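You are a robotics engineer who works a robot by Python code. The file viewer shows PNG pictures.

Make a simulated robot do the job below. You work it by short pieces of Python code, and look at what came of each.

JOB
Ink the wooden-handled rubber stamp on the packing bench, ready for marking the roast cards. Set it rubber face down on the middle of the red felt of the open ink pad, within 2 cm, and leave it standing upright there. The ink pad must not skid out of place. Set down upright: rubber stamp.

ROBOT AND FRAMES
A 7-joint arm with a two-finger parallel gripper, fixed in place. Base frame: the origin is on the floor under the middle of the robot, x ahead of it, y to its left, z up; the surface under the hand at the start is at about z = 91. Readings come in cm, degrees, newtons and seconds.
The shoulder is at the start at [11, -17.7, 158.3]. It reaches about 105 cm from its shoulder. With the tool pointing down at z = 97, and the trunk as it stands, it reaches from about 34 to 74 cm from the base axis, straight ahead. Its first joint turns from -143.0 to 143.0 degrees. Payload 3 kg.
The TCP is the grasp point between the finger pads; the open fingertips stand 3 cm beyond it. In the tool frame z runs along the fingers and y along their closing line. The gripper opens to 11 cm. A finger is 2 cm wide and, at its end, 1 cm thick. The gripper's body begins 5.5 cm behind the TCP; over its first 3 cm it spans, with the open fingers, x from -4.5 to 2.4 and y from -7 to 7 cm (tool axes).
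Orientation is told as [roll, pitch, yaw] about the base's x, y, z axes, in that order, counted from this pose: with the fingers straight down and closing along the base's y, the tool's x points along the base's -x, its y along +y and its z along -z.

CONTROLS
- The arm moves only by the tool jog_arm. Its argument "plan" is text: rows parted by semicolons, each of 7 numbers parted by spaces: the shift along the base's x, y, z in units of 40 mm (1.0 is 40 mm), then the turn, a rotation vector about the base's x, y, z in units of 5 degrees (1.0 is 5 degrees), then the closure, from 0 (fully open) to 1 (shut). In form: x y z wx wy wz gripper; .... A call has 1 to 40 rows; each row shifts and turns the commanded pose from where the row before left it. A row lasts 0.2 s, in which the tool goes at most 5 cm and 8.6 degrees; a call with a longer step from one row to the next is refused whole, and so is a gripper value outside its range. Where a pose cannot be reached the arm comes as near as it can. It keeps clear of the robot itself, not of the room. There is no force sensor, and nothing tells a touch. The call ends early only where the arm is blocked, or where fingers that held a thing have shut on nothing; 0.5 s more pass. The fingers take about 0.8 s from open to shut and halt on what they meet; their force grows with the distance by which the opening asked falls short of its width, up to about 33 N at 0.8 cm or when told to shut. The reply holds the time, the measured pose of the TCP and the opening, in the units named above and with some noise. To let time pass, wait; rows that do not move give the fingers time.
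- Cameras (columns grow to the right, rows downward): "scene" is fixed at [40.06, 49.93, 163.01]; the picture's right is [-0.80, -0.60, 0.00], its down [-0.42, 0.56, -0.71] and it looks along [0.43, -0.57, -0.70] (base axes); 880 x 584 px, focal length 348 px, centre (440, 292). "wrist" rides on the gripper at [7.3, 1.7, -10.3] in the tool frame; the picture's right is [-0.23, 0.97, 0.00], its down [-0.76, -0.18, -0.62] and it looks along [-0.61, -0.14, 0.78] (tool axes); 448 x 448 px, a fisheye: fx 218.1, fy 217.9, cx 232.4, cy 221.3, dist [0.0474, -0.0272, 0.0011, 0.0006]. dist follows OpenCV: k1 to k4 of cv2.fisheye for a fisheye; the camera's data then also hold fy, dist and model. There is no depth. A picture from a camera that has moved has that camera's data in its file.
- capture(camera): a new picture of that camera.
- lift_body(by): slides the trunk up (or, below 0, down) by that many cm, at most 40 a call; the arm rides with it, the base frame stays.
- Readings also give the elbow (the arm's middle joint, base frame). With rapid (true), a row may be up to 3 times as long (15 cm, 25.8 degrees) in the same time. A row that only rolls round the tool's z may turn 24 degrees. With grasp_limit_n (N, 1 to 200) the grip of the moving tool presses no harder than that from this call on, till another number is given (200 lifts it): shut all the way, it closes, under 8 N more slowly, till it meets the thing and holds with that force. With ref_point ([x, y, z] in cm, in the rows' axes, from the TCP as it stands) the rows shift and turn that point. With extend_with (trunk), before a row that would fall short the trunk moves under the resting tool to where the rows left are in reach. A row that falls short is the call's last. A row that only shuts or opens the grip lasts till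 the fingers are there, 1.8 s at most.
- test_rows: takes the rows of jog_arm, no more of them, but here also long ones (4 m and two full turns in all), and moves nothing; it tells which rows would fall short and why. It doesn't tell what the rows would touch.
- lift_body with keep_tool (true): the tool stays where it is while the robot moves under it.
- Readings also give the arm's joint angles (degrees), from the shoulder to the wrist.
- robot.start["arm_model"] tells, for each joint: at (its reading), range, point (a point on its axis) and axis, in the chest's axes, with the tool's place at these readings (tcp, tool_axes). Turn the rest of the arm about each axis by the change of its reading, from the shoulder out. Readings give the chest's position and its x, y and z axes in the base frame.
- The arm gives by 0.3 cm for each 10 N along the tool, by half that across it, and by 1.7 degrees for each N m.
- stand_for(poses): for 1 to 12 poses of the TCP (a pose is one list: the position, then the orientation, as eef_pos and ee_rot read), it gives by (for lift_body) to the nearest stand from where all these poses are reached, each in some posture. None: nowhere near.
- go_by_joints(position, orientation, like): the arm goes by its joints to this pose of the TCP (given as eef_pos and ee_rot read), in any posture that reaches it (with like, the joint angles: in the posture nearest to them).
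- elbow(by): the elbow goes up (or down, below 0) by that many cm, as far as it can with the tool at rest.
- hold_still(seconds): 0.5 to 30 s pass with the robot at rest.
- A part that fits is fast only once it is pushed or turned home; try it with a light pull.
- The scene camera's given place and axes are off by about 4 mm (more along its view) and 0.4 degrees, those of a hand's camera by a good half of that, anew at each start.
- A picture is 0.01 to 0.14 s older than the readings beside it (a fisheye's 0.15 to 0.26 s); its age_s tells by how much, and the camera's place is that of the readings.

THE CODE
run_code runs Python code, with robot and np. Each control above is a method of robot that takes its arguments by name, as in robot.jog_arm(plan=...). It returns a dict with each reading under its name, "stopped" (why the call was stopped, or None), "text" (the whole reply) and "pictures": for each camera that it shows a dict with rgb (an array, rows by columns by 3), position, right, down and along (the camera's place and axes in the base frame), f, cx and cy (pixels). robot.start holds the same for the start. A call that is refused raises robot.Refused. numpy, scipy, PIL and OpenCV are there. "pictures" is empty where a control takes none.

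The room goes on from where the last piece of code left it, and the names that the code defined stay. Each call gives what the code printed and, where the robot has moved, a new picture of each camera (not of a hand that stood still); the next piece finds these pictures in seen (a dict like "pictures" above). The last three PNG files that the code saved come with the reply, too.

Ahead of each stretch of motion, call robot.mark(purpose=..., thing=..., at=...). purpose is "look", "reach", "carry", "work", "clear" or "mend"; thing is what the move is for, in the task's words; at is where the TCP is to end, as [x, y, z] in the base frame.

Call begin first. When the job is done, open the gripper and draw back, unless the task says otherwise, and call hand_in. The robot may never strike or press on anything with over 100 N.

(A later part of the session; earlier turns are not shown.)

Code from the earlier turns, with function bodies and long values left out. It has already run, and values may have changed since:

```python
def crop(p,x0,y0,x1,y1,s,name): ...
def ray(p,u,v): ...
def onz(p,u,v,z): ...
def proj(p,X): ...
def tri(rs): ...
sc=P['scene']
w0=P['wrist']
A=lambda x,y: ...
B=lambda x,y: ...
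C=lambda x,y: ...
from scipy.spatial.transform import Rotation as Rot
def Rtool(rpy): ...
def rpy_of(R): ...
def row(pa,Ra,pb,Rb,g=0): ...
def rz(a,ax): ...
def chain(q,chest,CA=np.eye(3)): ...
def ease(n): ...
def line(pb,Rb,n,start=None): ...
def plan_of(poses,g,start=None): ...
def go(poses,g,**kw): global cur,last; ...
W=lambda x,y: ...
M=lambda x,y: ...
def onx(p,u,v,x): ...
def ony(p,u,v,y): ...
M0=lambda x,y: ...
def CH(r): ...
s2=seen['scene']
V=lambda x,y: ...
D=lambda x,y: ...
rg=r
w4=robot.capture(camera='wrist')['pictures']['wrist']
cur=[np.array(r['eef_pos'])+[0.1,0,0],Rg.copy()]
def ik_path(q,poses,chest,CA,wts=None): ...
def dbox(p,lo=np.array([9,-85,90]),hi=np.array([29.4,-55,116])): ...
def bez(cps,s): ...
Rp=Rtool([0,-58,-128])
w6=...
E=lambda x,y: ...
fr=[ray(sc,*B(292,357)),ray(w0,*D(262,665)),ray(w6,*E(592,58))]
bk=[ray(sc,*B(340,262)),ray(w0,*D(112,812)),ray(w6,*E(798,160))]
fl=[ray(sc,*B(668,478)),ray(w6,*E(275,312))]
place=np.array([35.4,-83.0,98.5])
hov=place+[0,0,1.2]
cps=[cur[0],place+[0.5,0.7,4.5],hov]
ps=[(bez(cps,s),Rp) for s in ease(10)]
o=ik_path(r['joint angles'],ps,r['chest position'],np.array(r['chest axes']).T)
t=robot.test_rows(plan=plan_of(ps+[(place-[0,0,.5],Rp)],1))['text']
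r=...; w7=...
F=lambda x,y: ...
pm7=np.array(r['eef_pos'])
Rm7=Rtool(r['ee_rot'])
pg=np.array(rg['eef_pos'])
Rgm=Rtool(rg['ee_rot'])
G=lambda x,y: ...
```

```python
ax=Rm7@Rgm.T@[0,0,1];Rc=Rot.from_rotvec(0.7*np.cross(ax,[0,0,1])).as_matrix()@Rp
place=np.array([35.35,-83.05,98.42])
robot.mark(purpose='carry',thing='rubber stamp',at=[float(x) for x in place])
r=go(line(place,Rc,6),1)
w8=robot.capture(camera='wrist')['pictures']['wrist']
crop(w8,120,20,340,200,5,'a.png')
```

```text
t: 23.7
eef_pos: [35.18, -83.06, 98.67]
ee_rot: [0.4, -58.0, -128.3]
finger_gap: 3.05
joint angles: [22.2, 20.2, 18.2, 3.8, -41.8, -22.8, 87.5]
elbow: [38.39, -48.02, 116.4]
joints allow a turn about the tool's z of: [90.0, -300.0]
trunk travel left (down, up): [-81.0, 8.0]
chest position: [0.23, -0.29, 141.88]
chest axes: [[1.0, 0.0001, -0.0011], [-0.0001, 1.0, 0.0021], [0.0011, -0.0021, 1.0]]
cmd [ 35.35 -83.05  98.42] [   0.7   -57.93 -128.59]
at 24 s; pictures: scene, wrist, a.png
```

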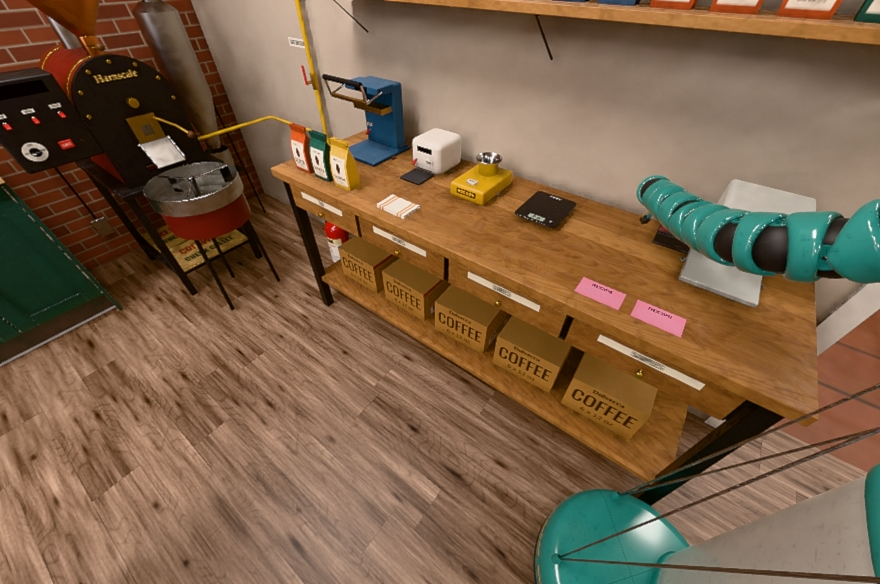

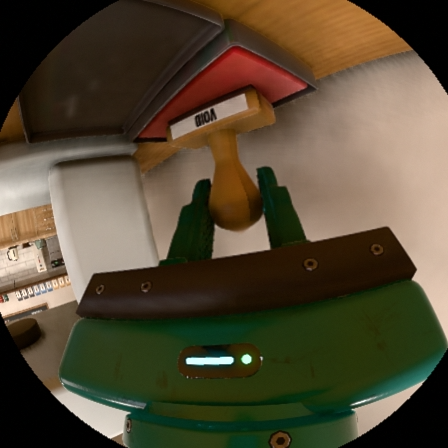

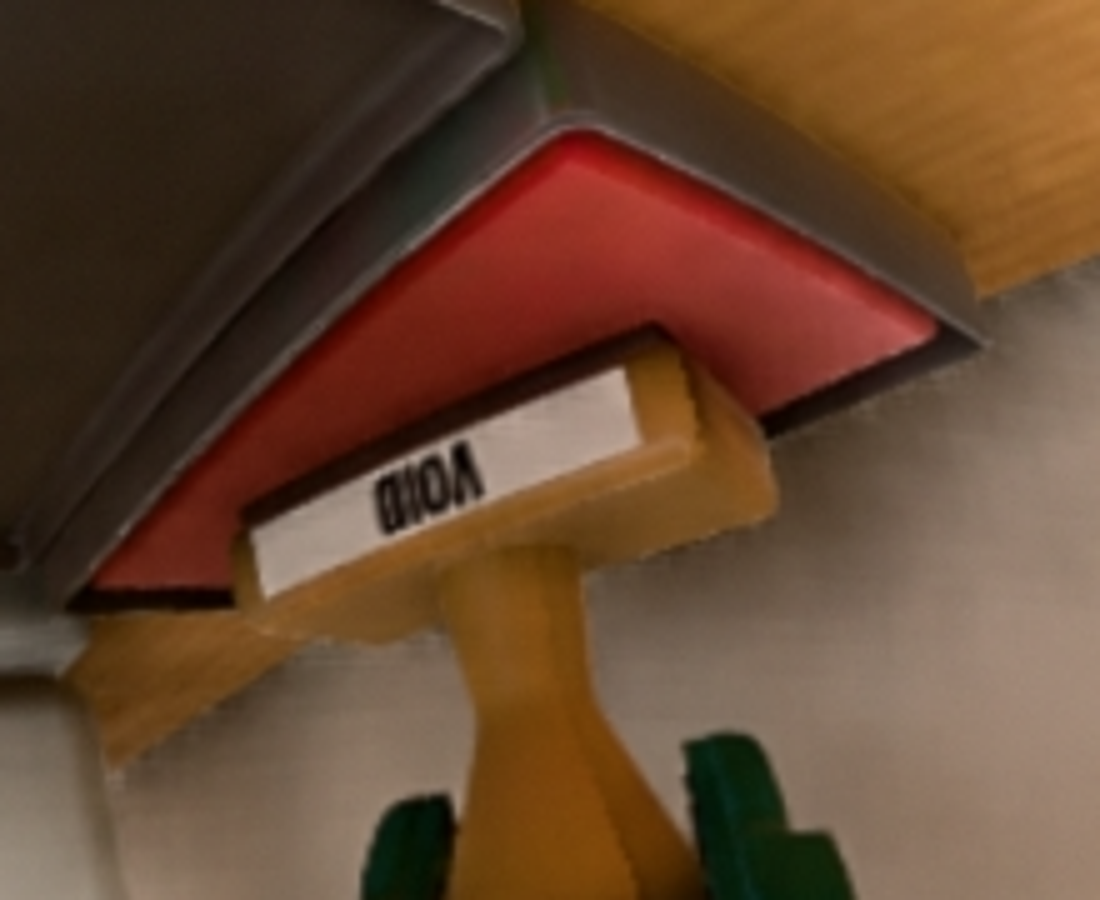

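```python
back=place-13*Rp[:,2]+[3,1,1]
robot.mark(purpose='clear',thing='rubber stamp',at=[float(x) for x in back])
r=robot.jog_arm(plan='0 0 0 0 0 0 0.56');print(r['text'])
w9=robot.capture(camera='wrist')['pictures']['wrist']
crop(w9,120,30,340,250,4,'a.png')
```

```text
t: 24.8
eef_pos: [35.27, -83.02, 98.43]
ee_rot: [0.2, -58.1, -128.2]
finger_gap: 4.82
joint angles: [22.3, 20.0, 18.1, 3.9, -41.8, -22.9, 87.7]
elbow: [38.65, -47.89, 116.15]
joints allow a turn about the tool's z of: [90.0, -300.0]
trunk travel left (down, up): [-81.0, 8.0]
chest position: [0.23, -0.3, 141.75]
chest axes: [[1.0, 0.0, -0.0015], [0.0, 1.0, 0.003], [0.0015, -0.003, 1.0]]
at 25 s; pictures: scene, wrist, a.png
```

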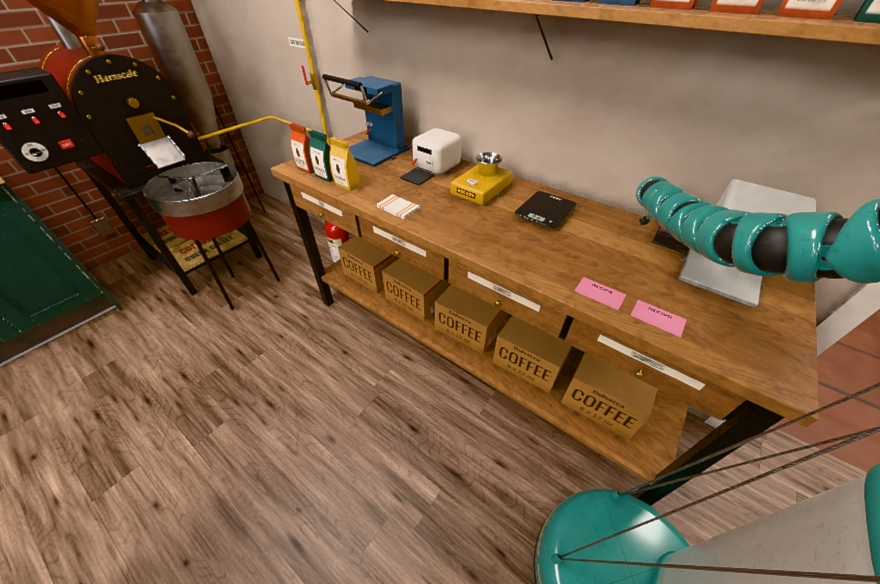

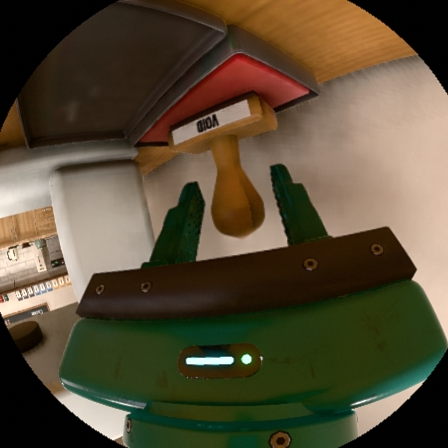

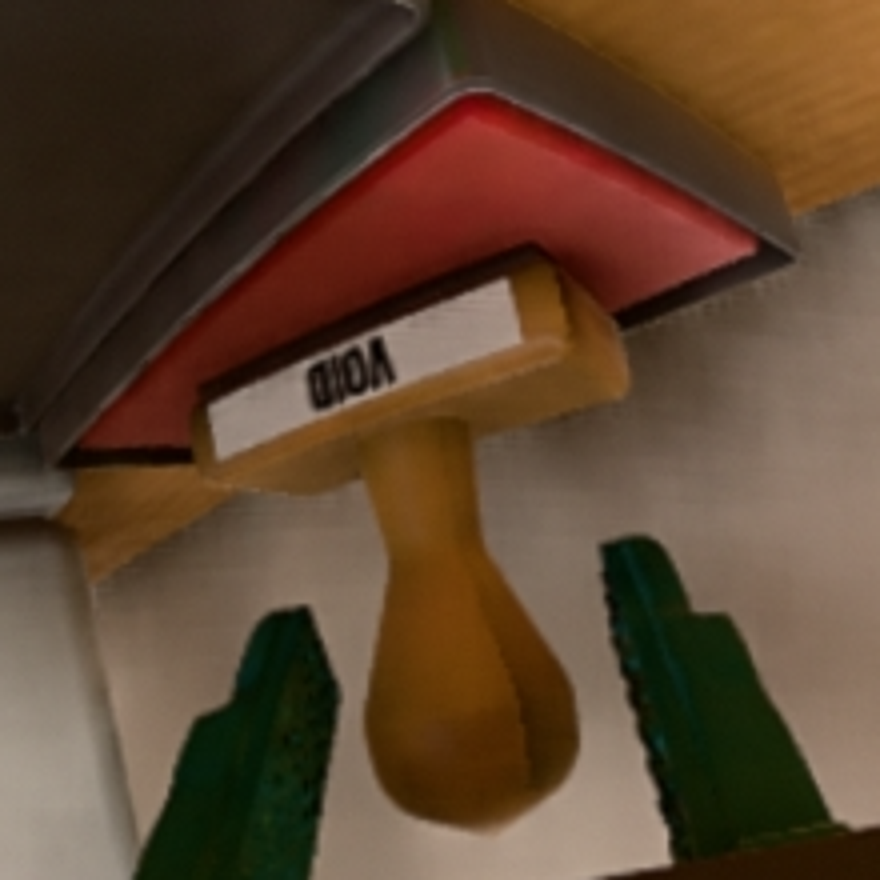

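```python
back=place-15*Rc[:,2]
ps=line(back,Rc,12)
gs=[0.56*float(np.clip((13-np.linalg.norm(p-place))/7,0,1)) for p,_ in ps]
o=ik_path(r['joint angles'],ps,r['chest position'],np.array(r['chest axes']).T)
cl=min(dbox(x[1][:-1]).min() for x in o);print(cl,o[-1][0])
t=robot.test_rows(plan=plan_of(ps,gs))['text'];print(t)
if 'every row is in' in t and cl>9:
    robot.mark(purpose='clear',thing='rubber stamp',at=[float(x) for x in back])
    r=go(ps,gs)
    wa=robot.capture(camera='wrist')['pictures']['wrist']
    crop(wa,160,50,300,170,7,'a.png')
```

```text
11.8223963469554 [ 10.31  16.    20.51  13.11 -32.36 -33.6   78.04]
every row is in reach
t: 27.9
eef_pos: [43.24, -72.97, 106.49]
ee_rot: [0.2, -58.1, -128.1]
finger_gap: 10.83
joint angles: [6.1, 15.5, 23.3, 12.8, -28.5, -33.7, 78.5]
elbow: [40.73, -40.85, 116.29]
joints allow a turn about the tool's z of: [100.0, -300.0]
trunk travel left (down, up): [-81.0, 8.0]
chest position: [0.25, -0.25, 141.73]
chest axes: [[1.0, 0.0, -0.0016], [0.0, 1.0, 0.0026], [0.0016, -0.0026, 1.0]]
cmd [ 43.14 -73.   106.38] [   0.7   -57.93 -128.59]
at 28 s; pictures: scene, wrist, a.png
```

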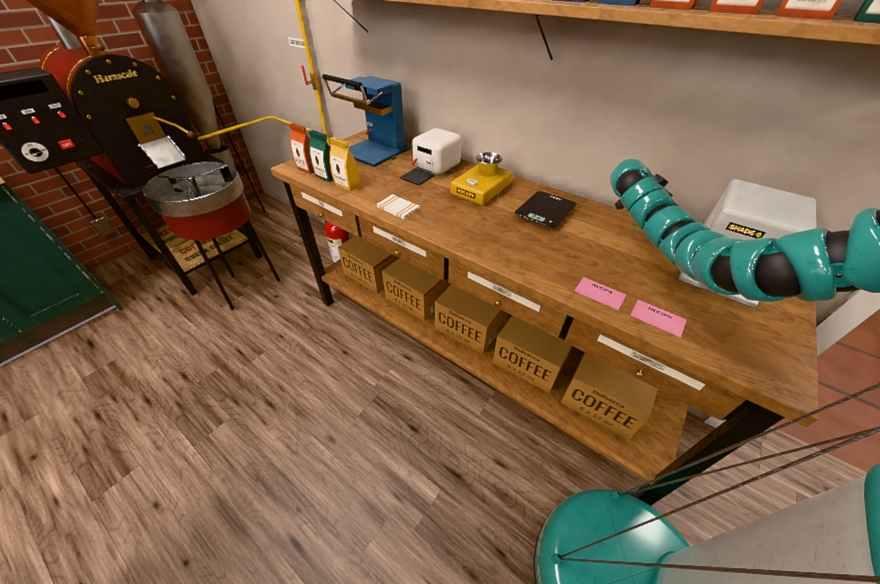

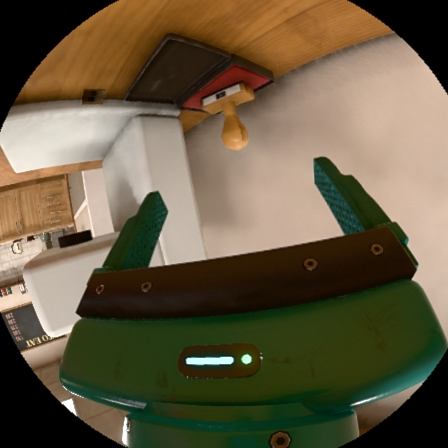

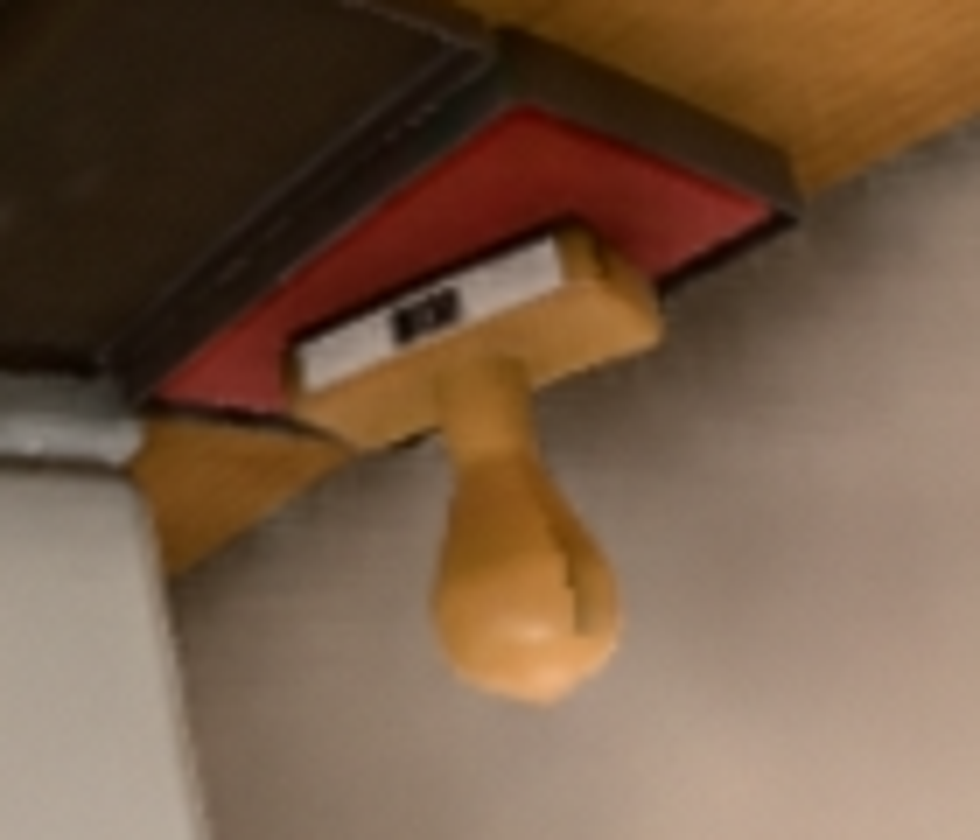

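```python
H=lambda x,y:(160+x/7-.5,50+y/7-.5)
f=[onz(wa,*H(*q),92.15) for q in[(523,106),(772,210),(155,398)]]
f0=[onz(w6,*E(*q),92.15) for q in[(592,58),(798,160),(275,312)]]
print('pad corners now',f,'before',f0)
a,b=[onz(wa,*H(*q),92.2) for q in[(292,340),(572,215)]]
u=(b-a)/np.linalg.norm(b-a);c=(a+b)/2+1.15*np.array([u[1],-u[0],0])
print('stamp',c,'felt',(f[1]+f[2])/2,'off',np.linalg.norm((c-(f[1]+f[2])/2)[:2]))
```

```text
pad corners now [array([ 39.85, -80.46,  92.15]), array([ 39.96, -86.59,  92.15]), array([ 29.68, -80.7 ,  92.15])] before [array([ 40.07, -80.35,  92.15]), array([ 40.16, -86.41,  92.15]), array([ 30.07, -80.4 ,  92.15])]
stamp [ 34.92 -83.79  92.2 ] felt [ 34.82 -83.65  92.15] off 0.16876848220018198
at 28 s; pictures: none, as the robot has not moved
```

Request:
hand_in()

```text
Handed in.
```

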